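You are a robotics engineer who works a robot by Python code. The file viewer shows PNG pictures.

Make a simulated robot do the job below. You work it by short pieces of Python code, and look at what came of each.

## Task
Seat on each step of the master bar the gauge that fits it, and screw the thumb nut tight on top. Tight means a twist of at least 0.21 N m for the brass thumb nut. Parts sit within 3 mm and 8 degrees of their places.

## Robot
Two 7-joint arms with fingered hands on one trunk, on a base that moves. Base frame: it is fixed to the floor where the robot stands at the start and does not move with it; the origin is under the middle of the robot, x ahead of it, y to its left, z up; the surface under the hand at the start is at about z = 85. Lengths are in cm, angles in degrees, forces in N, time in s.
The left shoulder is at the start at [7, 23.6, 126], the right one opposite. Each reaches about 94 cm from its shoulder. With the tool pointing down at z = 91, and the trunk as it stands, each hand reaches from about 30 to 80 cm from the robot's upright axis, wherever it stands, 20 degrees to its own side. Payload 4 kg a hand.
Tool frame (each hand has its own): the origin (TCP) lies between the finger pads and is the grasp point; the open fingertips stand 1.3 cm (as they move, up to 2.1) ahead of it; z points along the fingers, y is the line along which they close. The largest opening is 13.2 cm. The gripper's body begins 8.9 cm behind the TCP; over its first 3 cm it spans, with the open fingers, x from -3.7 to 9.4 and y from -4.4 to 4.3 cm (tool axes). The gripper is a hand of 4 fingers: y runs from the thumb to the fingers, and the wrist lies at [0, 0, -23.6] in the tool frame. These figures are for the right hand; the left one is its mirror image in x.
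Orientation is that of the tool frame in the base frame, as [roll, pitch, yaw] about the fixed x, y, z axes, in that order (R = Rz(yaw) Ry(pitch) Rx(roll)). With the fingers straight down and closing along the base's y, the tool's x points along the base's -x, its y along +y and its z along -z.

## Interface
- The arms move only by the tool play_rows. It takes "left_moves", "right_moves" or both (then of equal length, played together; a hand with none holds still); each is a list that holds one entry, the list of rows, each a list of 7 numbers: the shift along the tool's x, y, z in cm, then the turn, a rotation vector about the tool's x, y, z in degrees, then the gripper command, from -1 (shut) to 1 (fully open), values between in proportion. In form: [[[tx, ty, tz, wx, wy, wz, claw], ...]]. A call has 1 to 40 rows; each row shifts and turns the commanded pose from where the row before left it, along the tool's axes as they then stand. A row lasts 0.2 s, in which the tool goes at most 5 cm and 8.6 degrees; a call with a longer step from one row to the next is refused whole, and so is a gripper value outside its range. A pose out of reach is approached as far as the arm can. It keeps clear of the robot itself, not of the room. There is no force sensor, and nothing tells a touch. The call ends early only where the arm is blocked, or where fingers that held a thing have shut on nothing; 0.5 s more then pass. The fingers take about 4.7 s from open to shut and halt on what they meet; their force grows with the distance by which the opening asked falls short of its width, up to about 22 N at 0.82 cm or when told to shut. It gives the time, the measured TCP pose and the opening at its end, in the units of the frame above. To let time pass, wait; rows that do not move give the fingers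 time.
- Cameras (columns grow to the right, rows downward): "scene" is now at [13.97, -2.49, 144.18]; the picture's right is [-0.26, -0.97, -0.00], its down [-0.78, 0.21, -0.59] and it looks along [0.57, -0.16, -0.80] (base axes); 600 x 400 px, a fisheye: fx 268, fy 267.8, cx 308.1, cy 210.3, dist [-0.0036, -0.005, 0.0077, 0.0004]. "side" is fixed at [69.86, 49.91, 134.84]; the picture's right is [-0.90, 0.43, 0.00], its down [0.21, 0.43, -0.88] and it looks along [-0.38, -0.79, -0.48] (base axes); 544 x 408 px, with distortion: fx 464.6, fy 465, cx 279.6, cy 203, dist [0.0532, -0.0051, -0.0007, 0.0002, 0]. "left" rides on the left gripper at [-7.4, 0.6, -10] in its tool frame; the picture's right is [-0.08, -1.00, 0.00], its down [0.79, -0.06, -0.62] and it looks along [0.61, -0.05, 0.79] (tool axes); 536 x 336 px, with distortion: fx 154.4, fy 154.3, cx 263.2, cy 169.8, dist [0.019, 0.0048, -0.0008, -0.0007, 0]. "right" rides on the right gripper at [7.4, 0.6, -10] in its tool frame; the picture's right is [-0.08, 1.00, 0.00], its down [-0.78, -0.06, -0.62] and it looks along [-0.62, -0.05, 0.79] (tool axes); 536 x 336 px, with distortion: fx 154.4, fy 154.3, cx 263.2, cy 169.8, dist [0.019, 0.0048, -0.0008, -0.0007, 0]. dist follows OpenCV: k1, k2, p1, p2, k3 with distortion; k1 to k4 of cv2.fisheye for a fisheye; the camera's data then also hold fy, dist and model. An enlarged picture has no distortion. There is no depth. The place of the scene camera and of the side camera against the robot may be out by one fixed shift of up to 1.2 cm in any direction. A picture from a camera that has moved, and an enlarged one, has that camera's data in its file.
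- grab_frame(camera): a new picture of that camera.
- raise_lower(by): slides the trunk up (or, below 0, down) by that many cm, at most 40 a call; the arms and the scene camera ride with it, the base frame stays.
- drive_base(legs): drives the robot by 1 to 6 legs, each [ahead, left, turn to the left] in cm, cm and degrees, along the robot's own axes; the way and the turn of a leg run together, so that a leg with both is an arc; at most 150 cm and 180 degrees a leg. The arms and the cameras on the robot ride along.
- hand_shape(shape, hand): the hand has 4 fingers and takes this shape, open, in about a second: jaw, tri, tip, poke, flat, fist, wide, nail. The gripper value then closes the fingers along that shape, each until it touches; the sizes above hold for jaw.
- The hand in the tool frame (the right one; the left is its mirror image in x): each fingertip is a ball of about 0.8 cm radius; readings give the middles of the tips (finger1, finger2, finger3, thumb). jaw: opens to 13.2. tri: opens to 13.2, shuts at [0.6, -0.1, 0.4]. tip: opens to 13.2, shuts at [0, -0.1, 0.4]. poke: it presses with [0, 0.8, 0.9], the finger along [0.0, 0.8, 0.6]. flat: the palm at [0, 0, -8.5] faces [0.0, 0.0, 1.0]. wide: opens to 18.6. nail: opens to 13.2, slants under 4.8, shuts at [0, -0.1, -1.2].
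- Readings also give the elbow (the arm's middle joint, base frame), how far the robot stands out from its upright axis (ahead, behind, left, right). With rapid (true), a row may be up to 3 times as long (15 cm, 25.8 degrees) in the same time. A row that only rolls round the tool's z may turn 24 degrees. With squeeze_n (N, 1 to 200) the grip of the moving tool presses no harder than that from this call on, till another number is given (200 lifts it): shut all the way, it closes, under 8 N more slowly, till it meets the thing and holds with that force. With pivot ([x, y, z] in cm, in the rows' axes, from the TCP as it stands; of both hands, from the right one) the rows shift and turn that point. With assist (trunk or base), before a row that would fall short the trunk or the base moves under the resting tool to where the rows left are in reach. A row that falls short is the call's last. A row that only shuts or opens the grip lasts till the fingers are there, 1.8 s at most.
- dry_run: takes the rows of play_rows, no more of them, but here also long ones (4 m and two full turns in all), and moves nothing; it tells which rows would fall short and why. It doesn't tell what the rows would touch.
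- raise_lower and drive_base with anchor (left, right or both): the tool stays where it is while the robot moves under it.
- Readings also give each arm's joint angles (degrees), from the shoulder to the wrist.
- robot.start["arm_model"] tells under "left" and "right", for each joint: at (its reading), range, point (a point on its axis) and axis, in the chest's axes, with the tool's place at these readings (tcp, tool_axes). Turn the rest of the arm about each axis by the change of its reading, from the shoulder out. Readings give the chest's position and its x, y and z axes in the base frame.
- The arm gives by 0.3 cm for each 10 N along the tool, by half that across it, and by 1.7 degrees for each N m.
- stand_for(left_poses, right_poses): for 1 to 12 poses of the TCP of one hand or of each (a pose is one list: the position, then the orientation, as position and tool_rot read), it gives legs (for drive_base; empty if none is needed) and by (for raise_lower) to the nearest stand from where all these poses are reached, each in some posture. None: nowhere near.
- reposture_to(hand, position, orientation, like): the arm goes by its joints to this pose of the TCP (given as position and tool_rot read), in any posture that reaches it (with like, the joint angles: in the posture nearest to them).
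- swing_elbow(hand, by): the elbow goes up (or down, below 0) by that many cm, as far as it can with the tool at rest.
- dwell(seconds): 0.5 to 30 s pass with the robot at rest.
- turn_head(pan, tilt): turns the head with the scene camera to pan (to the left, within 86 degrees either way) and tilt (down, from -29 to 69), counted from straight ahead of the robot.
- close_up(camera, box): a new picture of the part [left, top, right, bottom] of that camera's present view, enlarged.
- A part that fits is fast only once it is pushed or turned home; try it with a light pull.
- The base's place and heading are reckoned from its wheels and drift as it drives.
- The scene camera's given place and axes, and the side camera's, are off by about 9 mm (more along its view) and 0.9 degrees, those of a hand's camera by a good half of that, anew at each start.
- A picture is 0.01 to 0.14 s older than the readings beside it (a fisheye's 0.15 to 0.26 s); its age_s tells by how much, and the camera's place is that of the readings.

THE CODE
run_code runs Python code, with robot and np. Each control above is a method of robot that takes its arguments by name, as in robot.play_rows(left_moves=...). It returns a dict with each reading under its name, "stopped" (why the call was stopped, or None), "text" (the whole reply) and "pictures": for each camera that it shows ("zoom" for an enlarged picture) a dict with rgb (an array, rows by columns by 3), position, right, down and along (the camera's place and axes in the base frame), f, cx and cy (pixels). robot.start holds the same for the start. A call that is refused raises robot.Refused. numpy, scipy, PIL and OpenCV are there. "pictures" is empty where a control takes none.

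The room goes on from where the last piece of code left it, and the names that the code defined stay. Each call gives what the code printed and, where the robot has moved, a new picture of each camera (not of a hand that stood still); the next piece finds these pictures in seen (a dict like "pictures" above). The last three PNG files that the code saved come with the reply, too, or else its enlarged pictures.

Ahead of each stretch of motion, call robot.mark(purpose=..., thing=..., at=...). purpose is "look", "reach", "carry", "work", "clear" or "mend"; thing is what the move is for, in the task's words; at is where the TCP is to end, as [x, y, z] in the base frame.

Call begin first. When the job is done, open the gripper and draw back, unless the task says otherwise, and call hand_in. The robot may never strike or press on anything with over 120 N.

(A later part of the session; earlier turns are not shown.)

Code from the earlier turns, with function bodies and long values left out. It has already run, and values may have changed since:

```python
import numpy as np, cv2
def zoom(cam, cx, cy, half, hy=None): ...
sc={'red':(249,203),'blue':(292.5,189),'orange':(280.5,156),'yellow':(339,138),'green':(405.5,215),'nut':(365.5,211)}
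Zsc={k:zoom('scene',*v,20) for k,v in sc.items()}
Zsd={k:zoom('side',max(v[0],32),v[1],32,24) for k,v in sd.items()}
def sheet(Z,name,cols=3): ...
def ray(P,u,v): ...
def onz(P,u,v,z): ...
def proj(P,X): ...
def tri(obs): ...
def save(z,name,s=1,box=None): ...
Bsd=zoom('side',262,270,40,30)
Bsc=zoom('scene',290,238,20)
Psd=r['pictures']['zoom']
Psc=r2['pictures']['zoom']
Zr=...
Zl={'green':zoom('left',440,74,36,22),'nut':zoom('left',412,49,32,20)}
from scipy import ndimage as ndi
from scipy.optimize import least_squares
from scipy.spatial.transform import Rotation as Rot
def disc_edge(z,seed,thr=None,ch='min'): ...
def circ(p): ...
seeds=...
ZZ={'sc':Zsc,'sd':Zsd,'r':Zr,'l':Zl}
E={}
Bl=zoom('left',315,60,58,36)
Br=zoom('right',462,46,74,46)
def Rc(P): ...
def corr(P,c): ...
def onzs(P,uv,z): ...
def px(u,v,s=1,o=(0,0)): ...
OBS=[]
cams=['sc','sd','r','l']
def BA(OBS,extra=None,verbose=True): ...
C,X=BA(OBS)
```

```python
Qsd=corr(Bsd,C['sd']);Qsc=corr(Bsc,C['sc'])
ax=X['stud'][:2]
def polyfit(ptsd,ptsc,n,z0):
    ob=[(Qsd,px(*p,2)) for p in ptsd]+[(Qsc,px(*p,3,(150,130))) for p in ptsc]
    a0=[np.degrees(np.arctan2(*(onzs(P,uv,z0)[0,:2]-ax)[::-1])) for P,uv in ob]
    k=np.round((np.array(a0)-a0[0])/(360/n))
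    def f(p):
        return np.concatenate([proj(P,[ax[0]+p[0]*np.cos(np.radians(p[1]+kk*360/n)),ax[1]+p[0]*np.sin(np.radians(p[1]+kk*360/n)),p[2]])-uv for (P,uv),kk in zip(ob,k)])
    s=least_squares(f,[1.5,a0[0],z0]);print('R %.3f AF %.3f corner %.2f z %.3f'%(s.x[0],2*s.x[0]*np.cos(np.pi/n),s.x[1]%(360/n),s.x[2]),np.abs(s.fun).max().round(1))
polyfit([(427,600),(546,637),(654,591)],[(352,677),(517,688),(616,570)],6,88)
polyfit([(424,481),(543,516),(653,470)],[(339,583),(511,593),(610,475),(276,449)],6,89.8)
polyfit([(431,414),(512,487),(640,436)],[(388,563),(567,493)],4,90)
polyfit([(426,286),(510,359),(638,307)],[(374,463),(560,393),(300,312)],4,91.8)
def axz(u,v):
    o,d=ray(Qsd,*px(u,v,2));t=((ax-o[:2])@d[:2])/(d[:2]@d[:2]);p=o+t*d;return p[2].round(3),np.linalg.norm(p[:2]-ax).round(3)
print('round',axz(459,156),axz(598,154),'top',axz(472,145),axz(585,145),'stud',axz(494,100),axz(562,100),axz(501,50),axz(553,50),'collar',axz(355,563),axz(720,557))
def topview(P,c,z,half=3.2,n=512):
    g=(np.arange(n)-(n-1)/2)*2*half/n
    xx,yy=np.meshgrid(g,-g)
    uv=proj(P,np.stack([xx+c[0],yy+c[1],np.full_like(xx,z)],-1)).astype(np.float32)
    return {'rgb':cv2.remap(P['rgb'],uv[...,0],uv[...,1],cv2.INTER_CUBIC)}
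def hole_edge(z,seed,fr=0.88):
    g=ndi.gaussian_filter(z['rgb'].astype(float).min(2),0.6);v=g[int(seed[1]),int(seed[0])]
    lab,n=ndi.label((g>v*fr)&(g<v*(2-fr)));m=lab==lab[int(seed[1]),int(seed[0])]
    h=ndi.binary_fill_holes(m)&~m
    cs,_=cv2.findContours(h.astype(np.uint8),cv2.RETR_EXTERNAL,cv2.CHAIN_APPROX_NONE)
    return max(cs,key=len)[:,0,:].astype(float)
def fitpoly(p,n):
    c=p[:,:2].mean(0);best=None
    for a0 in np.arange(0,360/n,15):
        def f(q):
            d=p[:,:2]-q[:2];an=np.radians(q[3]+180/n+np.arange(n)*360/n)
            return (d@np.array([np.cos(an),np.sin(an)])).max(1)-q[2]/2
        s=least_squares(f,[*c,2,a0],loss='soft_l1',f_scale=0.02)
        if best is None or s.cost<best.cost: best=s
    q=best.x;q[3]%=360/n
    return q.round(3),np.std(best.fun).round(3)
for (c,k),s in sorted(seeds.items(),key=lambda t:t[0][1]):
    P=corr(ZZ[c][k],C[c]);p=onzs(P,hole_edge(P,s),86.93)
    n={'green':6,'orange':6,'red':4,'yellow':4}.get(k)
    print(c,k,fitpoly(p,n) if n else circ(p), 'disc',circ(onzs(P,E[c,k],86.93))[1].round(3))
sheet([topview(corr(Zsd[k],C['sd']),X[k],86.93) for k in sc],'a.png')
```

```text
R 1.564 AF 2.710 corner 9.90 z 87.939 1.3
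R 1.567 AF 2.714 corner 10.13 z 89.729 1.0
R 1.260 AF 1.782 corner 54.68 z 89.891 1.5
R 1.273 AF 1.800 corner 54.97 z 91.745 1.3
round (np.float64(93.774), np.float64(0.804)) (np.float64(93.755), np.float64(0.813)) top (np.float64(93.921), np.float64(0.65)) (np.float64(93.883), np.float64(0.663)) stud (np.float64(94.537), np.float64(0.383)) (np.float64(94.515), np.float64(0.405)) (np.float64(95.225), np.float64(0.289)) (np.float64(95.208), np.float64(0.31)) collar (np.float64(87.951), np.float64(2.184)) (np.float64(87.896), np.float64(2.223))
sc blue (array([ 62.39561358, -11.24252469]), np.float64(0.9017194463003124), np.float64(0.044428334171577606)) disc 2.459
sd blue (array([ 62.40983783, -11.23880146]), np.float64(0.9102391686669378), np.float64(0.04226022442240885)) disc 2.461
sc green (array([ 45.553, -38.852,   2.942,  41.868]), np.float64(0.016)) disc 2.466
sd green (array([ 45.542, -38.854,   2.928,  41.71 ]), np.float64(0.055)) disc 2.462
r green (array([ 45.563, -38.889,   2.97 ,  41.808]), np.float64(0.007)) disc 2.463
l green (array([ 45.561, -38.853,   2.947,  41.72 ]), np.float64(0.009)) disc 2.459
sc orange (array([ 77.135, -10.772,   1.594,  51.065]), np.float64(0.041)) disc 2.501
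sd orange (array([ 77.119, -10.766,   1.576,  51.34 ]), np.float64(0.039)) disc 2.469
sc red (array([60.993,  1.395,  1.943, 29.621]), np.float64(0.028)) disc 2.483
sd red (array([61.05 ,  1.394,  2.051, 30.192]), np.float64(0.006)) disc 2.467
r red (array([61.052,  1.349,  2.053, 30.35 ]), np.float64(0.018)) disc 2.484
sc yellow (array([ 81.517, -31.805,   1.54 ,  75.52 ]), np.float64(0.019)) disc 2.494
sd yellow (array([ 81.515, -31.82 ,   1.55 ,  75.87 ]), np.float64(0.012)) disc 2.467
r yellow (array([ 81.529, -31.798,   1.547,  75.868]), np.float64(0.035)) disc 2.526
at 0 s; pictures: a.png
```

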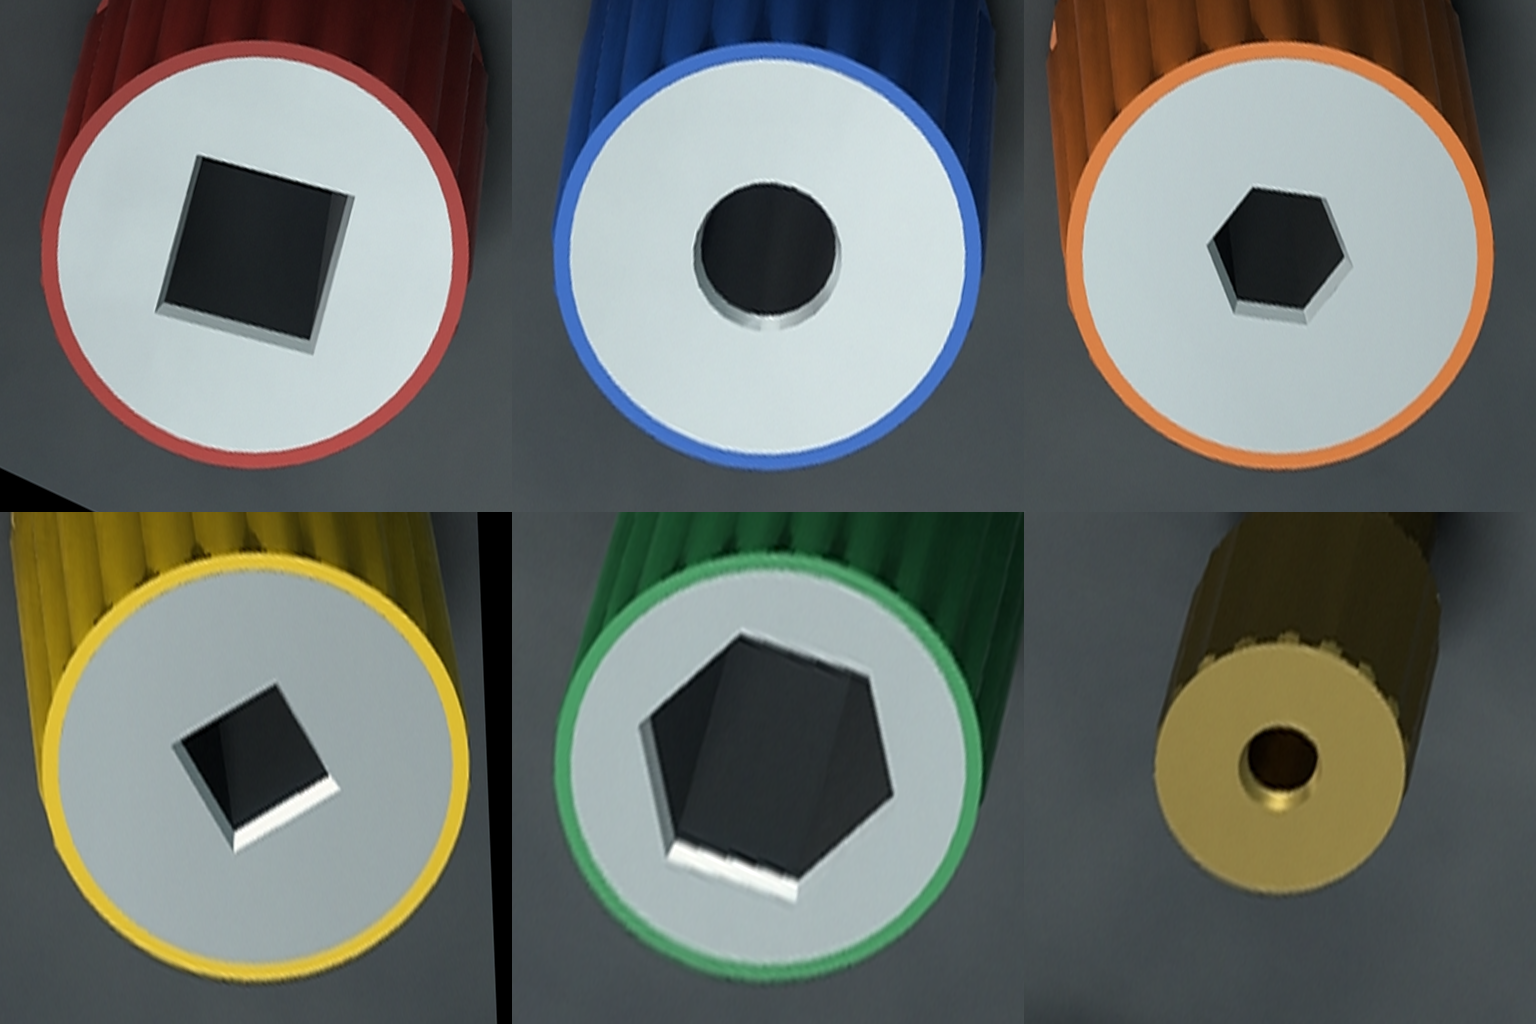

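```python
from scipy.spatial.transform import Slerp
def Rrpy(a): return Rot.from_euler('xyz',a,degrees=True)
def Rpsi(psi): return Rrpy([180,0,180+psi])
def claw(w): return float(np.clip(2*w/13.2-1,-1,1))
CMD={h:[np.array(robot.start[h+'_position'],float),Rrpy(robot.start[h+'_tool_rot']),13.2] for h in('left','right')}
def torows(h,poses):
    p,R,w=CMD[h];rows=[]
    for q,S,w in poses:
        rows.append([*map(float,R.inv().apply(q-p)),*map(float,(R.inv()*S).as_rotvec(degrees=True)),claw(w)]);p,R=q,S
    return rows
def path(h,pts,R1=None,w=None,v=4.0,n=None,rad=4.0,rwin=(0,1),wwin=(0,0.01),start=None):
    p0,R0,w0=start or CMD[h];R1=R0 if R1 is None else R1;w=w0 if w is None else w
    P=[np.array(p0)]+[np.array(p,float) for p in pts];D=[P[0]]
    for a,b,c in zip(P,P[1:],P[2:]):
        la,lc=np.linalg.norm(a-b),np.linalg.norm(c-b)
        A=b+(a-b)*min(rad/la,.5);B=b+(c-b)*min(rad/lc,.5)
        D+=[(1-t)**2*A+2*t*(1-t)*b+t*t*B for t in np.linspace(0,1,12)]
    D=np.array(D+[P[-1]]);s=np.r_[0,np.cumsum(np.linalg.norm(np.diff(D,axis=0),axis=1)+1e-9)]
    ang=np.degrees((R0.inv()*R1).magnitude())
    n=n or int(max(2,np.ceil(1.5*s[-1]/v),np.ceil(1.5*ang/(rwin[1]-rwin[0])/8)))
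    t=np.arange(1,n+1)/n;u=3*t*t-2*t**3
    sl=Slerp([0,1],Rot.concatenate([R0,R1]))
    win=lambda x,W:float(np.clip((x-W[0])/(W[1]-W[0]),0,1))
    return [(np.array([np.interp(x*s[-1],s,D[:,i]) for i in range(3)]),sl(win(x,rwin)),w0+(w-w0)*win(tt,wwin)) for x,tt in zip(u,t)]
LOG=[]
def show(r,h='right'):
    print('t',r['time_s'],'stopped',r['stopped'],'pos',r[h+'_position'],'cmd',CMD[h][0].round(2),'rot',r[h+'_tool_rot'],'cmd',CMD[h][1].as_euler('xyz',degrees=True).round(1),'w',r[h+'_grip_width'])
    print('  tips',r[h+'_fingertips'],'q',r[h+'_joint angles'],'chest',r['chest position'],r['robot x, y, heading'])
def play(right=None,left=None,quiet=False,**kw):
    global last
    a={}
    if right: a['right_moves']=[torows('right',right)]
    if left: a['left_moves']=[torows('left',left)]
    r=robot.play_rows(**a,**kw)
    if right: CMD['right']=list(right[-1])
    if left: CMD['left']=list(left[-1])
    last=r;LOG.append(r)
    if not quiet: show(r)
    if r['stopped']: print(r['text'])
    return r
BAR=X['stud'].copy()
pr=path('right',[[*X['green'][:2],92]],Rpsi(5),8.0,n=12)
pl=path('left',[[38,28,122.5]],n=12)
print(robot.dry_run(right_moves=[torows('right',pr)],left_moves=[torows('left',pl)])['text'])
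A=lambda *a:np.array(a,float)
seq=[(A(45.56,-38.88,92),Rpsi(5),8),(A(45.56,-38.88,86.7),Rpsi(5),8),(A(45.56,-38.88,98),Rpsi(5),8),(A(45.7,-6.7,98),Rpsi(33),8),(A(45.7,-6.7,89.7),Rpsi(33),8),(A(45.7,-6.7,98),Rpsi(33),8),(A(61,1.4,98),Rpsi(10),8),(A(61,1.4,86.7),Rpsi(10),8)]
d=robot.dry_run(right_moves=[torows('right',seq)]);print(d['text'],d.keys())
```

```text
every row is in reach
left fingertips at the last pose, as now bent (base frame): [[40.2, 35.5, 122.0], [37.9, 35.5, 122.0], [35.6, 35.5, 122.0], [37.9, 20.5, 122.1]]
right fingertips at the last pose, as now bent (base frame): [[42.5, -31.5, 91.5], [44.8, -31.3, 91.5], [47.1, -31.1, 91.5], [46.1, -46.2, 91.6]]
right hand would fall short: row 4, 5, 6, 7, 8 (row 4: joint 1, 2 at its end (1 is at the shoulder); short by 8.2 cm and 7.0 degrees; another posture of the arm reaches the last pose; with assist the robot looks for a place from which the rows are in reach)
right fingertips at the last pose, as now bent (base frame): [[57.4, 8.5, 86.2], [59.6, 8.9, 86.2], [61.9, 9.3, 86.2], [62.2, -5.8, 86.3]] dict_keys(['stopped', 'text', 'right hand would fall short', 'right fingertips at the last pose, as now bent (base frame)', 'pictures'])
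at 0 s; pictures: scene, side
```

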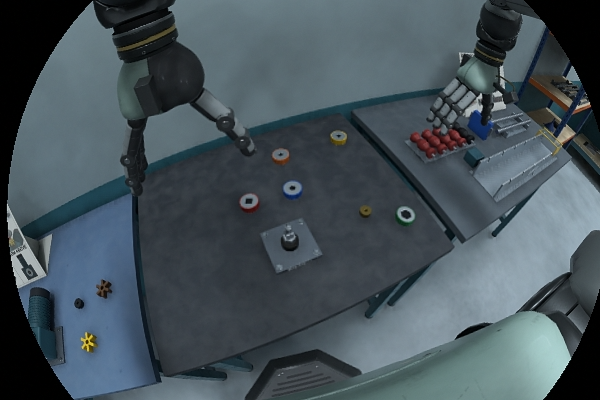

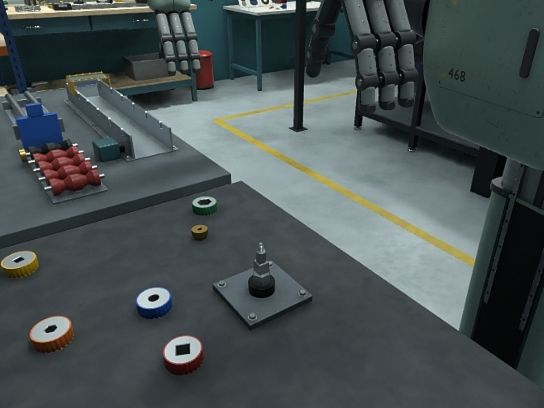

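```python
AM=robot.start['arm_model']
def fk(h,q,chest=None,axes=None):
    m=AM[h];R=np.eye(3);t=np.zeros(3);pts=[]
    for i in range(7):
        a=np.array(m['axis'][i],float);a/=np.linalg.norm(a);p=np.array(m['point'][i])
        pts.append(R@p+t)
        Ri=Rot.from_rotvec(a*np.radians(q[i]-m['at'][i])).as_matrix()
        t=t+R@(p-Ri@p);R=R@Ri
    c=np.array(chest if chest is not None else robot.start['chest position']);Ac=np.array(axes if axes is not None else robot.start['chest axes']).T
    return c+Ac@(R@np.array(m['tcp'])+t),Rot.from_matrix(Ac@R@np.array(m['tool_axes']).T),[c+Ac@p for p in pts]
def iks(h,p,R,n=40,chest=None,seed=0):
    rg=np.array(AM[h]['range']);rs=np.random.RandomState(seed);out=[]
    for i in range(n):
        q0=rs.uniform(rg[:,0],rg[:,1])
        def f(q):
            a,b,_=fk(h,q,chest);return np.r_[a-p,(R.inv()*b).as_rotvec(degrees=True)]
        s=least_squares(f,q0,bounds=(rg[:,0],rg[:,1]),max_nfev=60)
        if s.cost<1e-3: out.append((s.x,fk(h,s.x,chest)[2][3],min((s.x-rg[:,0]).min(),(rg[:,1]-s.x).min())))
    return sorted(out,key=lambda o:o[1][2])
np.set_printoptions(suppress=True,linewidth=160)
print(fk('right',AM['right']['at'])[0])
for nm,p,ps in(('green',A(45.56,-38.88,87),5),('bar',A(45.7,-6.7,96),33),('red',A(61,1.4,87),10)):
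    print(nm)
    for q,e,m in iks('right',p,Rpsi(ps),24): print(q.round(0),e.round(0),round(m))
```

```text
[ 47.772189 -45.838492 116.227968]
green
[ 74.  68. -84. 106. -83.  -8.  33.] [ 23. -55. 122.] 1
[ 79.  68. -90. 107. -81.  -7.  33.] [ 23. -55. 123.] 3
[ 94. -23. 110. 108.  71.  -2.  91.] [ 40. -13. 128.] 0
[-65. 119.  41. 109. -61.   3.  39.] [ 25. -53. 132.] 1
[110. -14. 131. 111.  50.   7.  84.] [ 40. -17. 136.] 9
[115. -10. 138. 111.  42.   9.  81.] [ 39. -20. 138.] 9
[115. -10. 139. 111.  41.   9.  80.] [ 39. -20. 139.] 8
[120.  -4. 146. 112.  31.  11.  76.] [ 39. -23. 141.] 1
[-49. 146.   2. 113. -24.  13.  53.] [ 31. -43. 143.] 1
bar
[ 98.  23. -97. 110. -84.   5.  54.] [ 40. -34. 130.] 0
[ 98.  23. -98. 110. -83.   6.  54.] [ 40. -34. 130.] 1
[ 103.   22. -104.  111.  -78.    8.   55.] [ 40. -34. 133.] 6
red
[  41.  -23.    3.   61.  -56. -114.  -34.] [ 31. -10. 104.] 0
[ 85.  -3. -97.  49. -81.   1.  42.] [ 41. -18. 123.] 3
[  89.   -4. -106.   52.  -76.    9.   47.] [ 42. -18. 124.] 8
[  94.   -5. -118.   56.  -68.   19.   54.] [ 42. -18. 127.] 16
at 0 s; pictures: none, as the robot has not moved
```

```python
def ik3(h,p,R,q0,q3,chest=None):
    rg=np.array(AM[h]['range'])
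    def f(q):
        a,b,_=fk(h,q,chest);return np.r_[a-p,(R.inv()*b).as_rotvec(degrees=True),q[2]-q3]
    s=least_squares(f,q0,bounds=(rg[:,0],rg[:,1]));return s.x,s.cost
for nm,p,ps in(('green',A(45.56,-38.88,95),5),('green',A(45.56,-38.88,87),5),('nut',A(49.8,-28.4,87),5),('bar',A(45.7,-6.7,98),33),('bar',A(45.7,-6.7,89.5),33),('red',A(61,1.4,87),10)):
    for q3 in(-95,-110,-125):
        q,c=ik3('right',p,Rpsi(ps),[95,40,-100,100,-70,0,40],q3);print(nm,q.round(0),round(c,3),fk('right',q)[2][3].round(0))
q1,_=ik3('right',A(45.56,-38.88,95),Rpsi(5),[95,40,-100,100,-70,0,40],-108)
q0=A(*AM['right']['at'])
for t in np.linspace(0,1,11):
    p,R,pts=fk('right',q0+(q1-q0)*t);print(p.round(1),R.apply([0,0,1]).round(2),pts[3].round(0))
```

```text
green [ 92.  71. -96. 111. -84.  -1.  35.] 4.89 [ 22. -55. 126.]
green [ 106.   68. -110.  111.  -83.    4.   37.] 0.0 [ 22. -55. 129.]
green [ 118.   66. -125.  112.  -77.    7.   39.] 0.0 [ 22. -54. 132.]
green [ 83.  68. -95. 107. -80.  -6.  33.] 0.0 [ 23. -55. 124.]
green [  94.   67. -110.  108.  -74.   -3.   35.] 0.0 [ 23. -54. 126.]
green [ 106.   65. -125.  109.  -68.   -0.   37.] 0.0 [ 24. -54. 129.]
nut [ 84.  51. -95. 103. -81.  -6.  46.] 0.0 [ 31. -49. 123.]
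nut [  94.   50. -110.  104.  -73.   -2.   48.] 0.0 [ 32. -48. 127.]
nut [ 104.   47. -125.  106.  -64.    3.   52.] 0.0 [ 32. -47. 131.]
bar [100.  24. -96. 111. -84.   8.  55.] 0.877 [ 40. -35. 131.]
bar [ 111.   21. -110.  112.  -71.   14.   57.] 0.0 [ 39. -33. 137.]
bar [ 123.   16. -125.  114.  -55.   20.   62.] 0.0 [ 37. -30. 143.]
bar [ 87.  23. -95. 106. -84.  -5.  50.] 0.177 [ 40. -34. 124.]
bar [  98.   21. -110.  108.  -71.    2.   54.] 0.0 [ 40. -33. 130.]
bar [ 110.   15. -125.  110.  -56.    8.   59.] 0.0 [ 40. -30. 136.]
red [ 84.  -3. -95.  48. -83.  -1.  41.] 0.0 [ 41. -18. 122.]
red [  90.   -4. -110.   53.  -74.   12.   49.] 0.0 [ 42. -18. 125.]
red [  97.   -6. -125.   59.  -62.   24.   59.] 0.0 [ 41. -17. 129.]
[ 47.8 -45.8 116.2] [ 0. -0. -1.] [ 18. -47. 150.]
[ 43.7 -52.6 115.7] [ 0.06  0.01 -1.  ] [ 12. -50. 148.]
[ 39.7 -56.6 112.9] [ 0.09  0.06 -0.99] [  8. -53. 145.]
[ 37.  -57.8 108.5] [ 0.1   0.12 -0.99] [  5. -55. 140.]
[ 35.9 -56.5 103.6] [ 0.1   0.2  -0.98] [  4. -57. 136.]
[ 36.2 -53.4  99.2] [ 0.08  0.26 -0.96] [  5. -58. 131.]
[ 37.6 -49.2  95.8] [ 0.05  0.3  -0.95] [  7. -58. 128.]
[ 39.6 -44.9  93.8] [ 0.01  0.3  -0.95] [ 11. -58. 126.]
[ 41.6 -41.4  93. ] [-0.02  0.25 -0.97] [ 15. -58. 125.]
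[ 43.6 -39.2  93.4] [-0.02  0.15 -0.99] [ 19. -56. 126.]
[ 45.6 -38.9  94.9] [ 0.  0. -1.] [ 22. -55. 129.]
at 0 s; pictures: none, as the robot has not moved
```

```python
tgt=[45.56,-38.88,95.0]
robot.mark(purpose='reach',thing='green gauge with the hexagonal hole',at=[45.56,-38.88,86.8])
r=robot.reposture_to(hand='right',position=tgt,orientation=[180,0,-175],like=[110,67,-115,111,-81,5,38])
CMD['right']=[A(*tgt),Rpsi(5),13.2];last=r;LOG.append(r)
print(r['text'])
```

```text
time_s: 5.9
left_position: [40.76, 5.14, 122.54]
left_tool_rot: [179.9, 0.0, -179.9]
left_grip_width: 13.19
left_shape: jaw
left_fingertips: [[-2.3, 7.44, 0.53], [0.0, 7.36, 0.51], [2.28, 7.37, 0.5], [-0.05, -7.64, 0.31]]
left_joint angles: [139.7, 20.2, -98.4, 108.6, -84.0, 47.0, -92.5]
left_elbow: [29.13, 32.45, 151.08]
right_position: [45.53, -38.79, 94.93]
right_tool_rot: [-180.0, -0.2, -175.0]
right_grip_width: 13.2
right_shape: jaw
right_fingertips: [[2.29, 7.38, 0.51], [0.05, 7.37, 0.49], [-2.34, 7.3, 0.46], [-0.04, -7.62, 0.42]]
right_joint angles: [110.0, 68.0, -113.9, 112.4, -82.4, 4.7, 38.2]
right_elbow: [22.33, -54.69, 129.94]
trunk travel left (down, up): [-73.9, 20.1]
robot x, y, heading: [-0.25, -0.12, -0.2]
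stands out: [51.1, 28.8, 38.6, 62.6]
chest position: [0.49, -0.2, 126.01]
chest axes: [[1.0, 0.0, -0.003], [0.0, 1.0, 0.0014], [0.003, -0.0014, 1.0]]
head pan, tilt: [-15.2, 53.4]
at 6 s; pictures: scene, right, side
```

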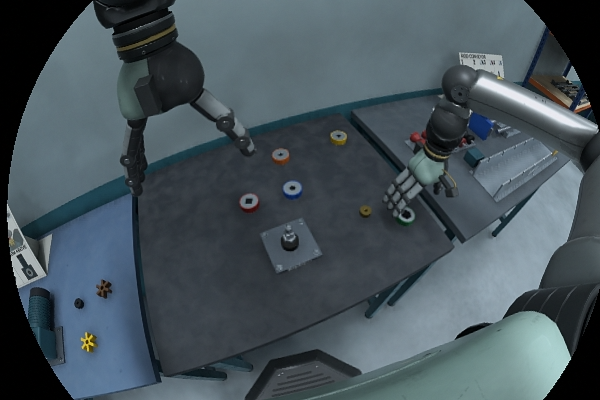

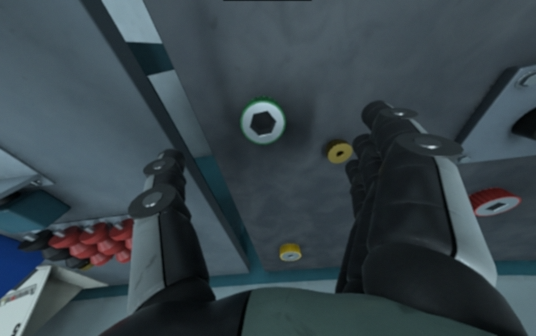

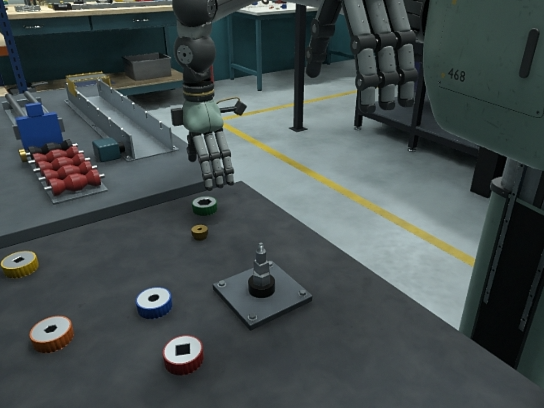

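```python
Z1={'green':zoom('right',263,121,50,31),'nut':zoom('right',339,152,44,28),'red':zoom('right',492,204,44,28),'yellow':zoom('right',291,253,44,28)}
sheet(list(Z1.values()),'a.png',2)
H1=zoom('side',215,170,48,36);H2=zoom('scene',420,195,45)
def tipsw(r,h='right'): return A(*r[h+'_position'])+Rrpy(r[h+'_tool_rot']).apply(np.array(r[h+'_fingertips']))
def drawtips(z,c,r,s=2):
    Q=corr(z,C[c]);im=cv2.resize(z['rgb'],None,fx=s,fy=s,interpolation=cv2.INTER_CUBIC)
    im=(255*(im/255.)**0.7).astype(np.uint8)
    for t in tipsw(r):
        uv=(proj(Q,t)+.5)*s-.5;rr=0.8*Q['f']/((t-Q['position'])@Q['along'])*s
        cv2.circle(im,tuple(int(round(a)) for a in uv),int(rr),(255,255,0),1)
    return im
save(drawtips(H1,'sd',last),'b.png');save(drawtips(H2,'sc',last),'c.png')
for k,z in Z1.items(): print(k,proj(corr(z,C['r']),X[k]))
```

```text
green [274.19499632 175.52501204]
nut [278.29083751 167.7071645 ]
red [294.04736526 170.26402946]
yellow [267.31014357 177.51826507]
at 6 s; pictures: a.png, b.png, c.png
```

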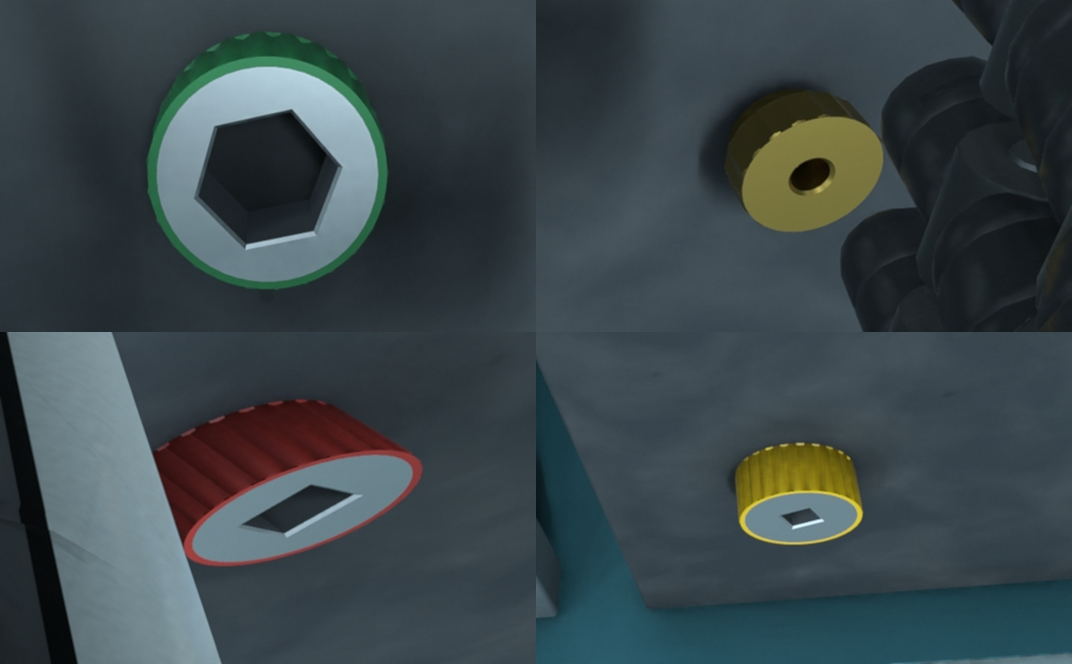

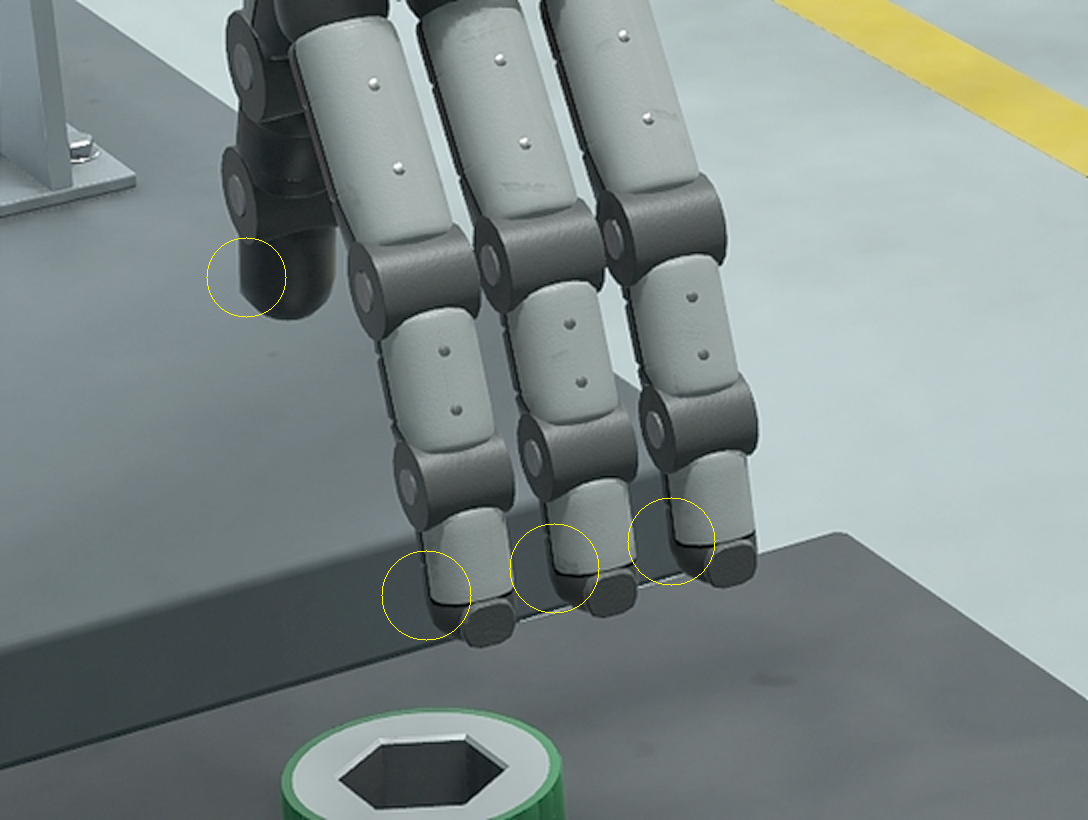

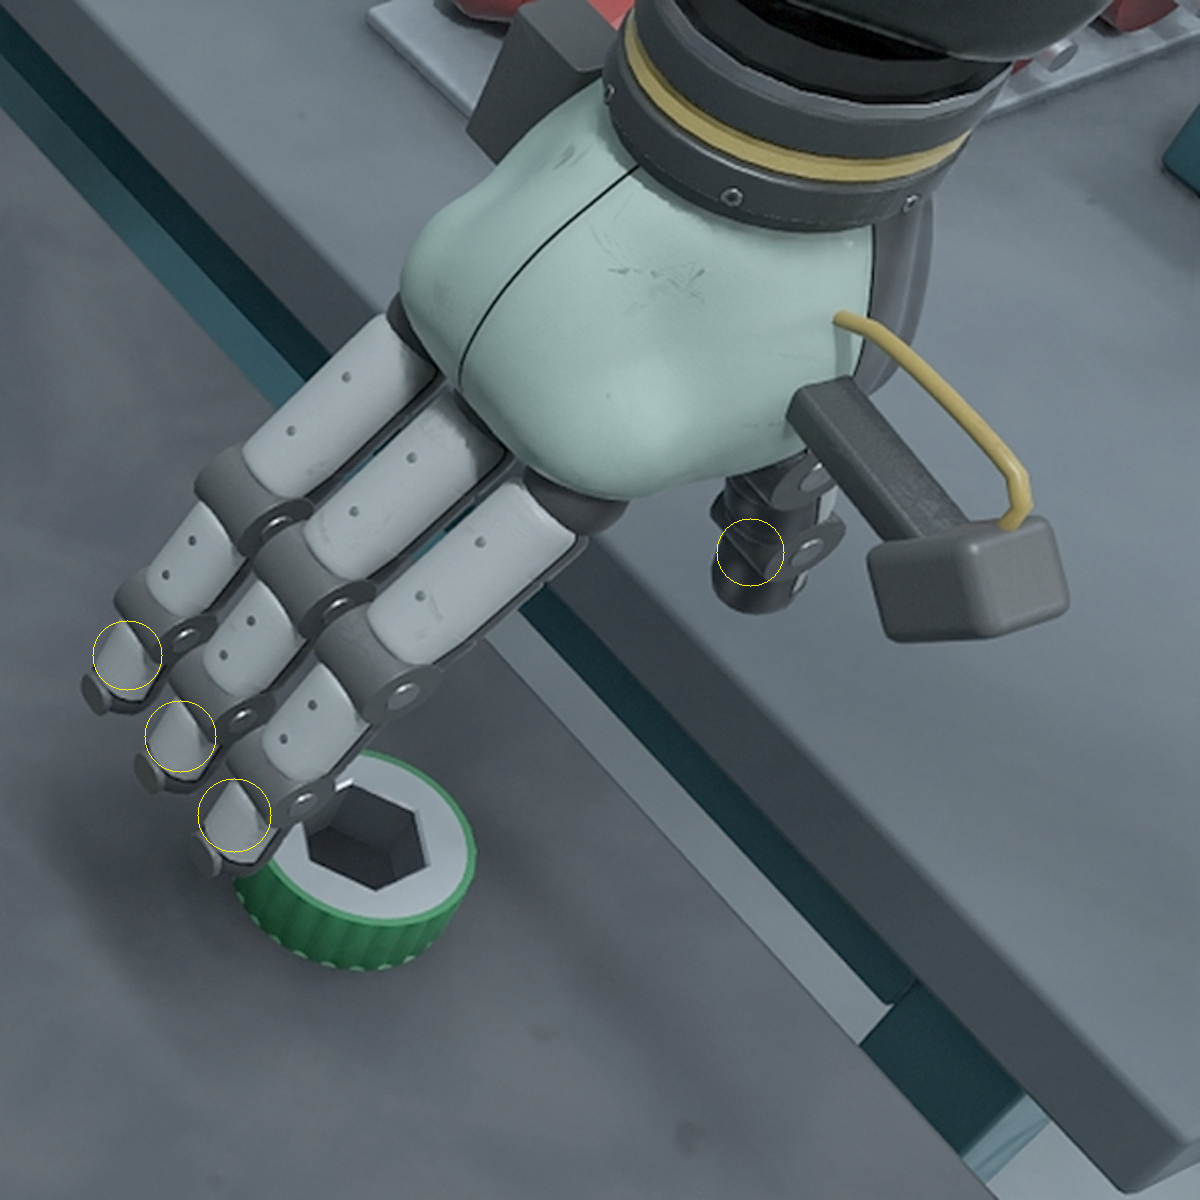

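```python
for k,s,ch in(('green',(175,170),'min'),('nut',(230,190),'r'),('red',(225,205),'min'),('yellow',(225,188),'min')):
    z=Z1[k];e=disc_edge(z,s,thr=None if ch=='min' else z['rgb'][s[1],s[0],0]*0.8,ch=ch)
    cc,R,sd_=circ(onzs(corr(z,C['r']),e,86.93));print(k,cc,R,sd_)
    OBS.append(('r',z,k,proj(corr(z,C['r']),[*cc,86.93]),0.08))
H3=zoom('side',365,80,64,48);H4=zoom('scene',190,150,80);H5=zoom('right',270,160,160,100)
save(drawtips_ :=None or drawtips(H5,'r',last,3),'a.png')
_t=tipsw
tipsw=lambda r:_t(r,'left')
save(drawtips(H3,'sd',last),'b.png');save(drawtips(H4,'sc',last),'c.png')
tipsw=_t
```

```text
green [ 45.70349402 -39.04015083] 2.506197306001763 0.003477333325276607
nut [ 50.02375151 -28.36624199] 1.5845961695693334 0.017450229730990374
red [61.47670935  1.84080046] 2.5577962348359873 0.018879678178279107
yellow [ 82.44452003 -31.85780906] 2.6660601397840664 0.04393985636784881
at 6 s; pictures: a.png, b.png, c.png
```

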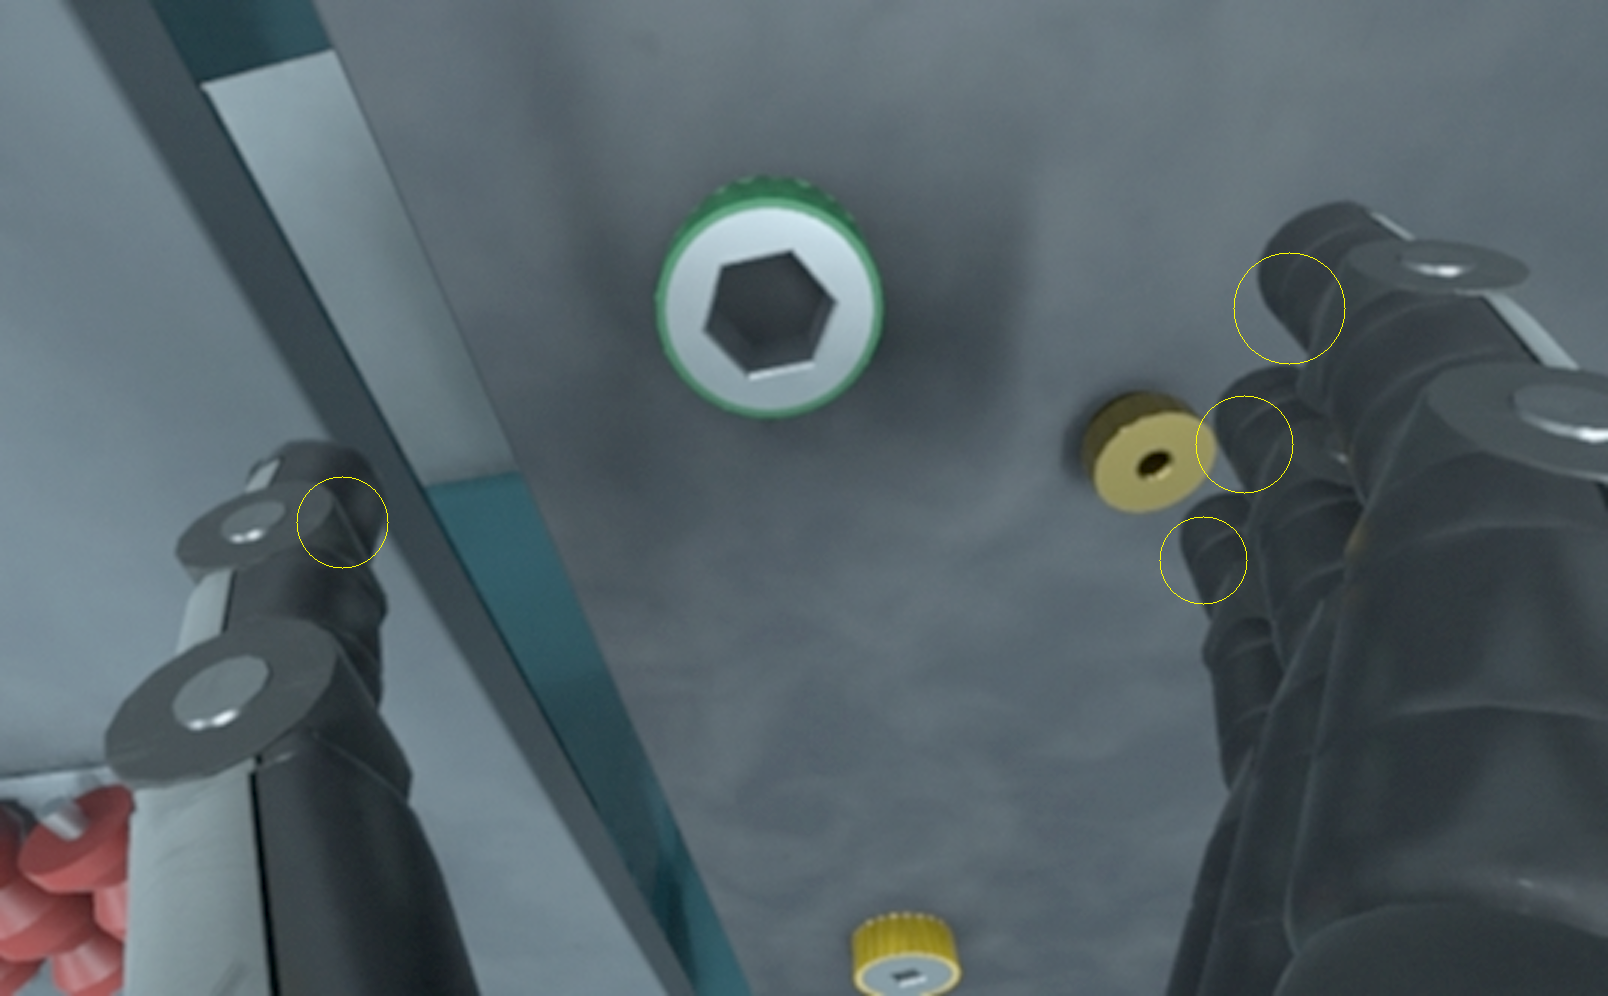

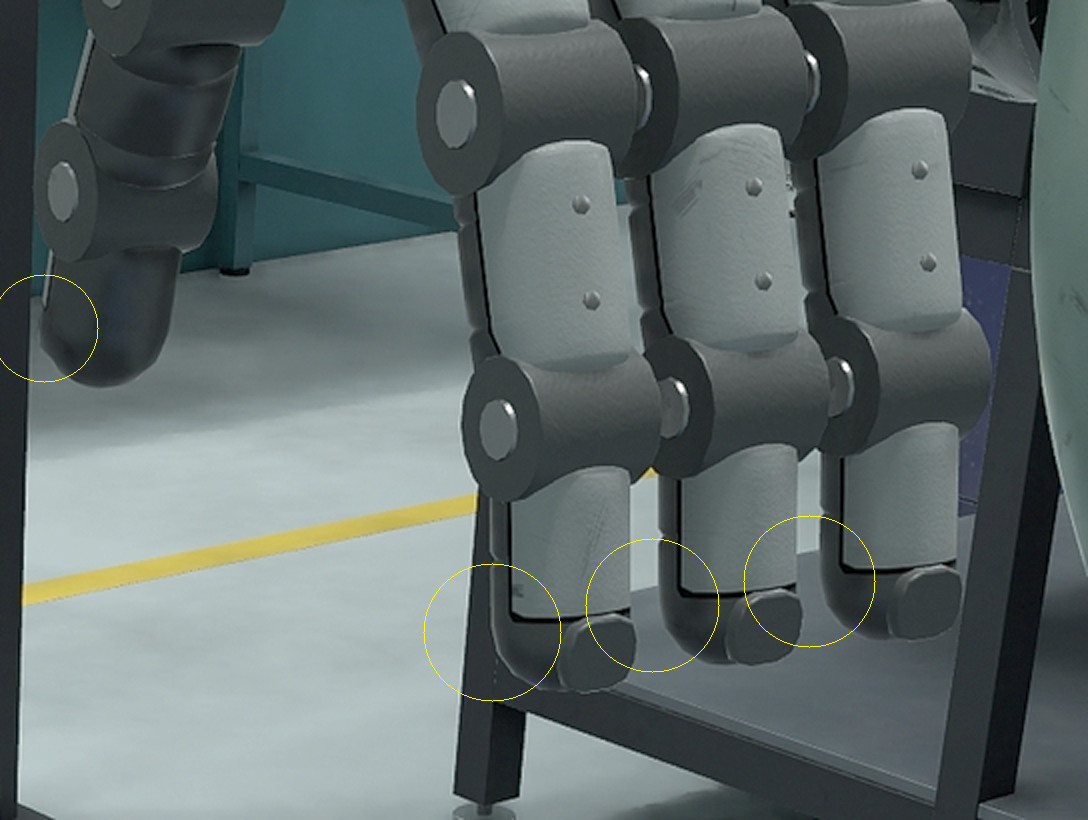

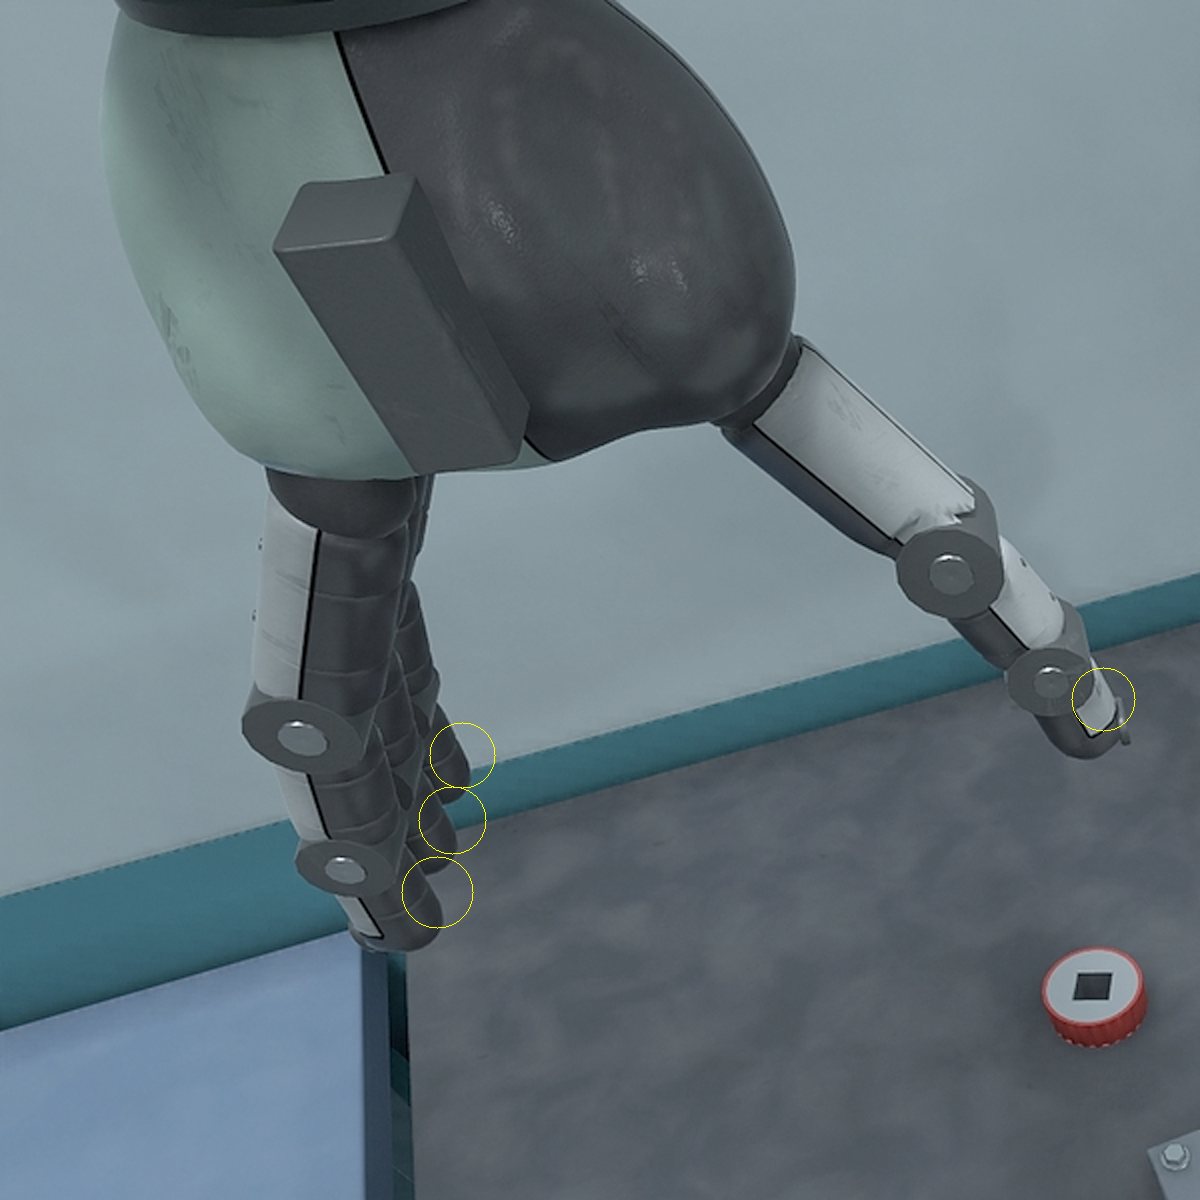

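```python
KN=[]
tr=tipsw(last);tl=tipsw(last,'left')
def addk(c,P,T,uvs,s,sig):
    for t,uv in zip(T,uvs):
        if uv: KN.append((c,P,t,px(*uv,s),sig))
addk('sd',H1,tr,[(714,540),(594,568),(471,598),(287,274)],2,0.1)
addk('sc',H2,tr,[(238,838),(181,757),(127,680),(752,575)],2,0.12)
addk('r',H5,tr,[(1330,270),(1275,423),(1232,543),(310,491)],3,0.1)
addk('sd',H3,tl,[(562,622),(728,597),(890,573),(105,325)],2,0.2)
addk('sc',H4,tl,[(437,770),(423,838),(405,913),(1085,723)],2,0.2)
def extra(C,X):
    out=[]
    for c,P,t,uv,sig in KN:
        Q=corr(P,C[c]);out+=list((proj(Q,t)-uv)/P['f']*((t-Q['position'])@Q['along'])/sig)
    return out
C0,X0=C,X
C,X=BA(OBS,extra)
print(np.round(extra(C,X),1).reshape(-1,8))
```

```text
cost 65.12259586099458 100
sc [ 0.4  -0.51  0.92 -0.57 -0.08 -0.19] [0.15 0.09 0.1  0.08 0.12 0.09]
sd [-0.08 -0.71  0.71  0.15 -0.24 -0.31] [0.16 0.11 0.16 0.07 0.1  0.08]
r [-0.14  0.55  0.76 -0.53 -0.    0.75] [0.05 0.05 0.05 0.07 0.09 0.08]
l [ 0.41 -0.49  0.16 -0.05  0.57 -0.17] [0.1  0.12 0.12 0.15 0.11 0.12]
blue [ 62.88 -11.57  87.05] [0.07 0.06 0.06]
bmm [ 42.38 -12.64  86.71] [0.05 0.05 0.06]
bmp [40.75 -3.19 86.71] [0.06 0.05 0.06]
bpm [ 51.85 -11.02  86.71] [0.06 0.05 0.05]
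bpp [50.2  -1.54 86.71] [0.07 0.05 0.06]
green [ 46.23 -39.03  87.05] [0.04 0.05 0.05]
nut [ 50.41 -28.59  87.03] [0.04 0.04 0.05]
orange [ 77.48 -11.05  87.05] [0.09 0.08 0.06]
red [61.5   0.96 87.05] [0.08 0.07 0.06]
stud [46.3  -7.11 95.21] [0.06 0.05 0.05]
yellow [ 81.86 -31.91  87.06] [0.07 0.09 0.06]
[[-0.5  0.3  0.1  0.1 -0.9 -0.4 -1.   0.4]
 [-0.2  1.   0.3  1.1  0.4 -0.   1.6  0.3]
 [-0.4 -0.2 -0.1 -1.  -0.8 -0.3  1.5  1.4]
 [ 0.  -0.  -0.2 -0.2 -0.4 -0.2 -0.6 -0.6]
 [-0.8  0.2 -0.6  0.1 -0.4  0.   0.  -1. ]]
at 6 s; pictures: none, as the robot has not moved
```

```python
g=X['green']
robot.mark(purpose='reach',thing='green gauge with the hexagonal hole',at=[float(g[0]),float(g[1]),86.7])
n=14
pr=path('right',[[g[0],g[1]+0.03,91],[g[0],g[1]+0.03,87.2]],Rpsi(5),7.2,n=n,rad=2)
pl=path('left',[[38,28,122.5]],n=n)
r=play(pr,pl);show(r,'left')
```

```text
t 9.9 stopped None pos [46.17, -38.96, 87.28] cmd [ 46.23 -39.    87.2 ] rot [-180.0, -0.2, -175.0] cmd [ 180.    0. -175.] w 7.11
  tips [[2.32, 4.36, 0.47], [-0.05, 4.39, 0.54], [-2.28, 4.33, 0.48], [0.03, -4.49, 0.42]] q [104.6, 64.6, -122.8, 107.6, -69.6, 0.1, 36.2] chest [0.39, -0.08, 125.84] [-0.25, -0.12, -0.2]
t 9.9 stopped None pos [37.88, 28.02, 122.42] cmd [ 38.   28.  122.5] rot [179.9, 0.0, -179.9] cmd [ 179.9    0.  -179.9] w 13.19
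  tips [[-2.3, 7.44, 0.53], [0.0, 7.36, 0.51], [2.28, 7.37, 0.5], [-0.05, -7.64, 0.31]] q [167.5, 46.1, -133.1, 123.3, -84.1, 50.0, -120.2] chest [0.39, -0.08, 125.84] [-0.25, -0.12, -0.2]
at 10 s; pictures: scene, right, left, side
```

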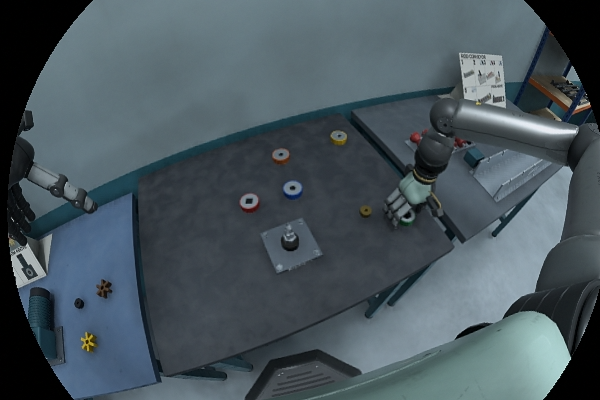

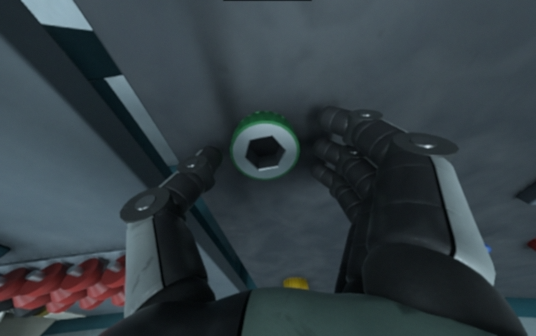

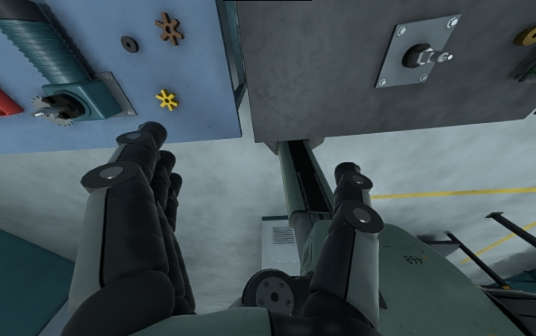

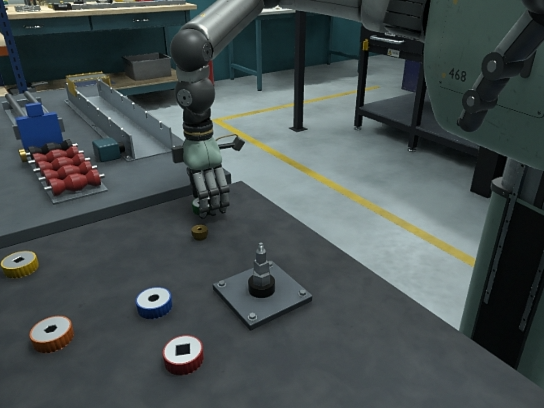

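```python
def TP(r=None,h='right'):
    r=r or last;return A(*r[h+'_position']),Rrpy(r[h+'_tool_rot'])
RD=np.mean([circ(onzs(corr(ZZ[c][k],C[c]),E[c,k],X[k][2]))[1] for c,k in(('sd','green'),('sd','blue'),('r','green'),('l','green'))]);print('RD',RD)
def onplane(P,uv,c,nrm):
    d=P['along']+np.outer((uv[:,0]-P['cx'])/P['f'],P['right'])+np.outer((uv[:,1]-P['cy'])/P['f'],P['down'])
    return P['position']+d*(((c-P['position'])@nrm)/(d@nrm))[:,None]
def discpose(Q,e,z0,R=None,tilt=True):
    R=R or RD
    c0=circ(onzs(Q,e,z0))[0]
    def f(p):
        n=Rot.from_rotvec([*np.radians(p[3:5]),0]).apply([0,0,1]) if tilt else A(0,0,1)
        return np.r_[np.linalg.norm(onplane(Q,e,p[:3],n)-p[:3],axis=1)-R,p[3:]*1e-5]
    s=least_squares(f,[*c0,z0,0,0],loss='cauchy',f_scale=0.01)
    return s.x,np.median(np.abs(s.fun))
def held(n,seed=None,box=(266,150,64,40),name='a.png',fr=0.85):
    z=zoom('right',*box);Q=corr(z,C['r']);p,R=TP()
    seed=seed or tuple(proj(Q,p+R.apply([0,-2.05,-0.2])).astype(int))
    e=disc_edge(z,seed);x,m=discpose(Q,e,p[2])
    print('disc',x.round(2),round(m,4),'in tool',R.inv().apply(x[:3]-p).round(2))
    nrm=Rot.from_rotvec([*np.radians(x[3:5]),0]).apply([0,0,1])
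    im=z['rgb'].copy()
    for u,v in e: im[int(round(v)),int(round(u))]=(255,0,255)
    try:
        he=hole_edge(z,seed,fr);hp=onplane(Q,he,x[:3],nrm)
        print('hole',fitpoly(hp,n) if n else circ(hp))
        for u,v in he[::3]: im[int(v),int(u)]=(255,255,0)
    except Exception as ex: print(ex)
    save(im,name,2)
    return z,x
z,x=held(6)
```

```text
RD 2.439694699787508
disc [ 46.07 -39.12  87.01  -0.85  -3.76] 0.0088 in tool [ 0.11 -0.15  0.27]
hole (array([ 47.655, -40.408,   1.129,   9.306]), np.float64(0.008))
at 10 s; pictures: a.png
```

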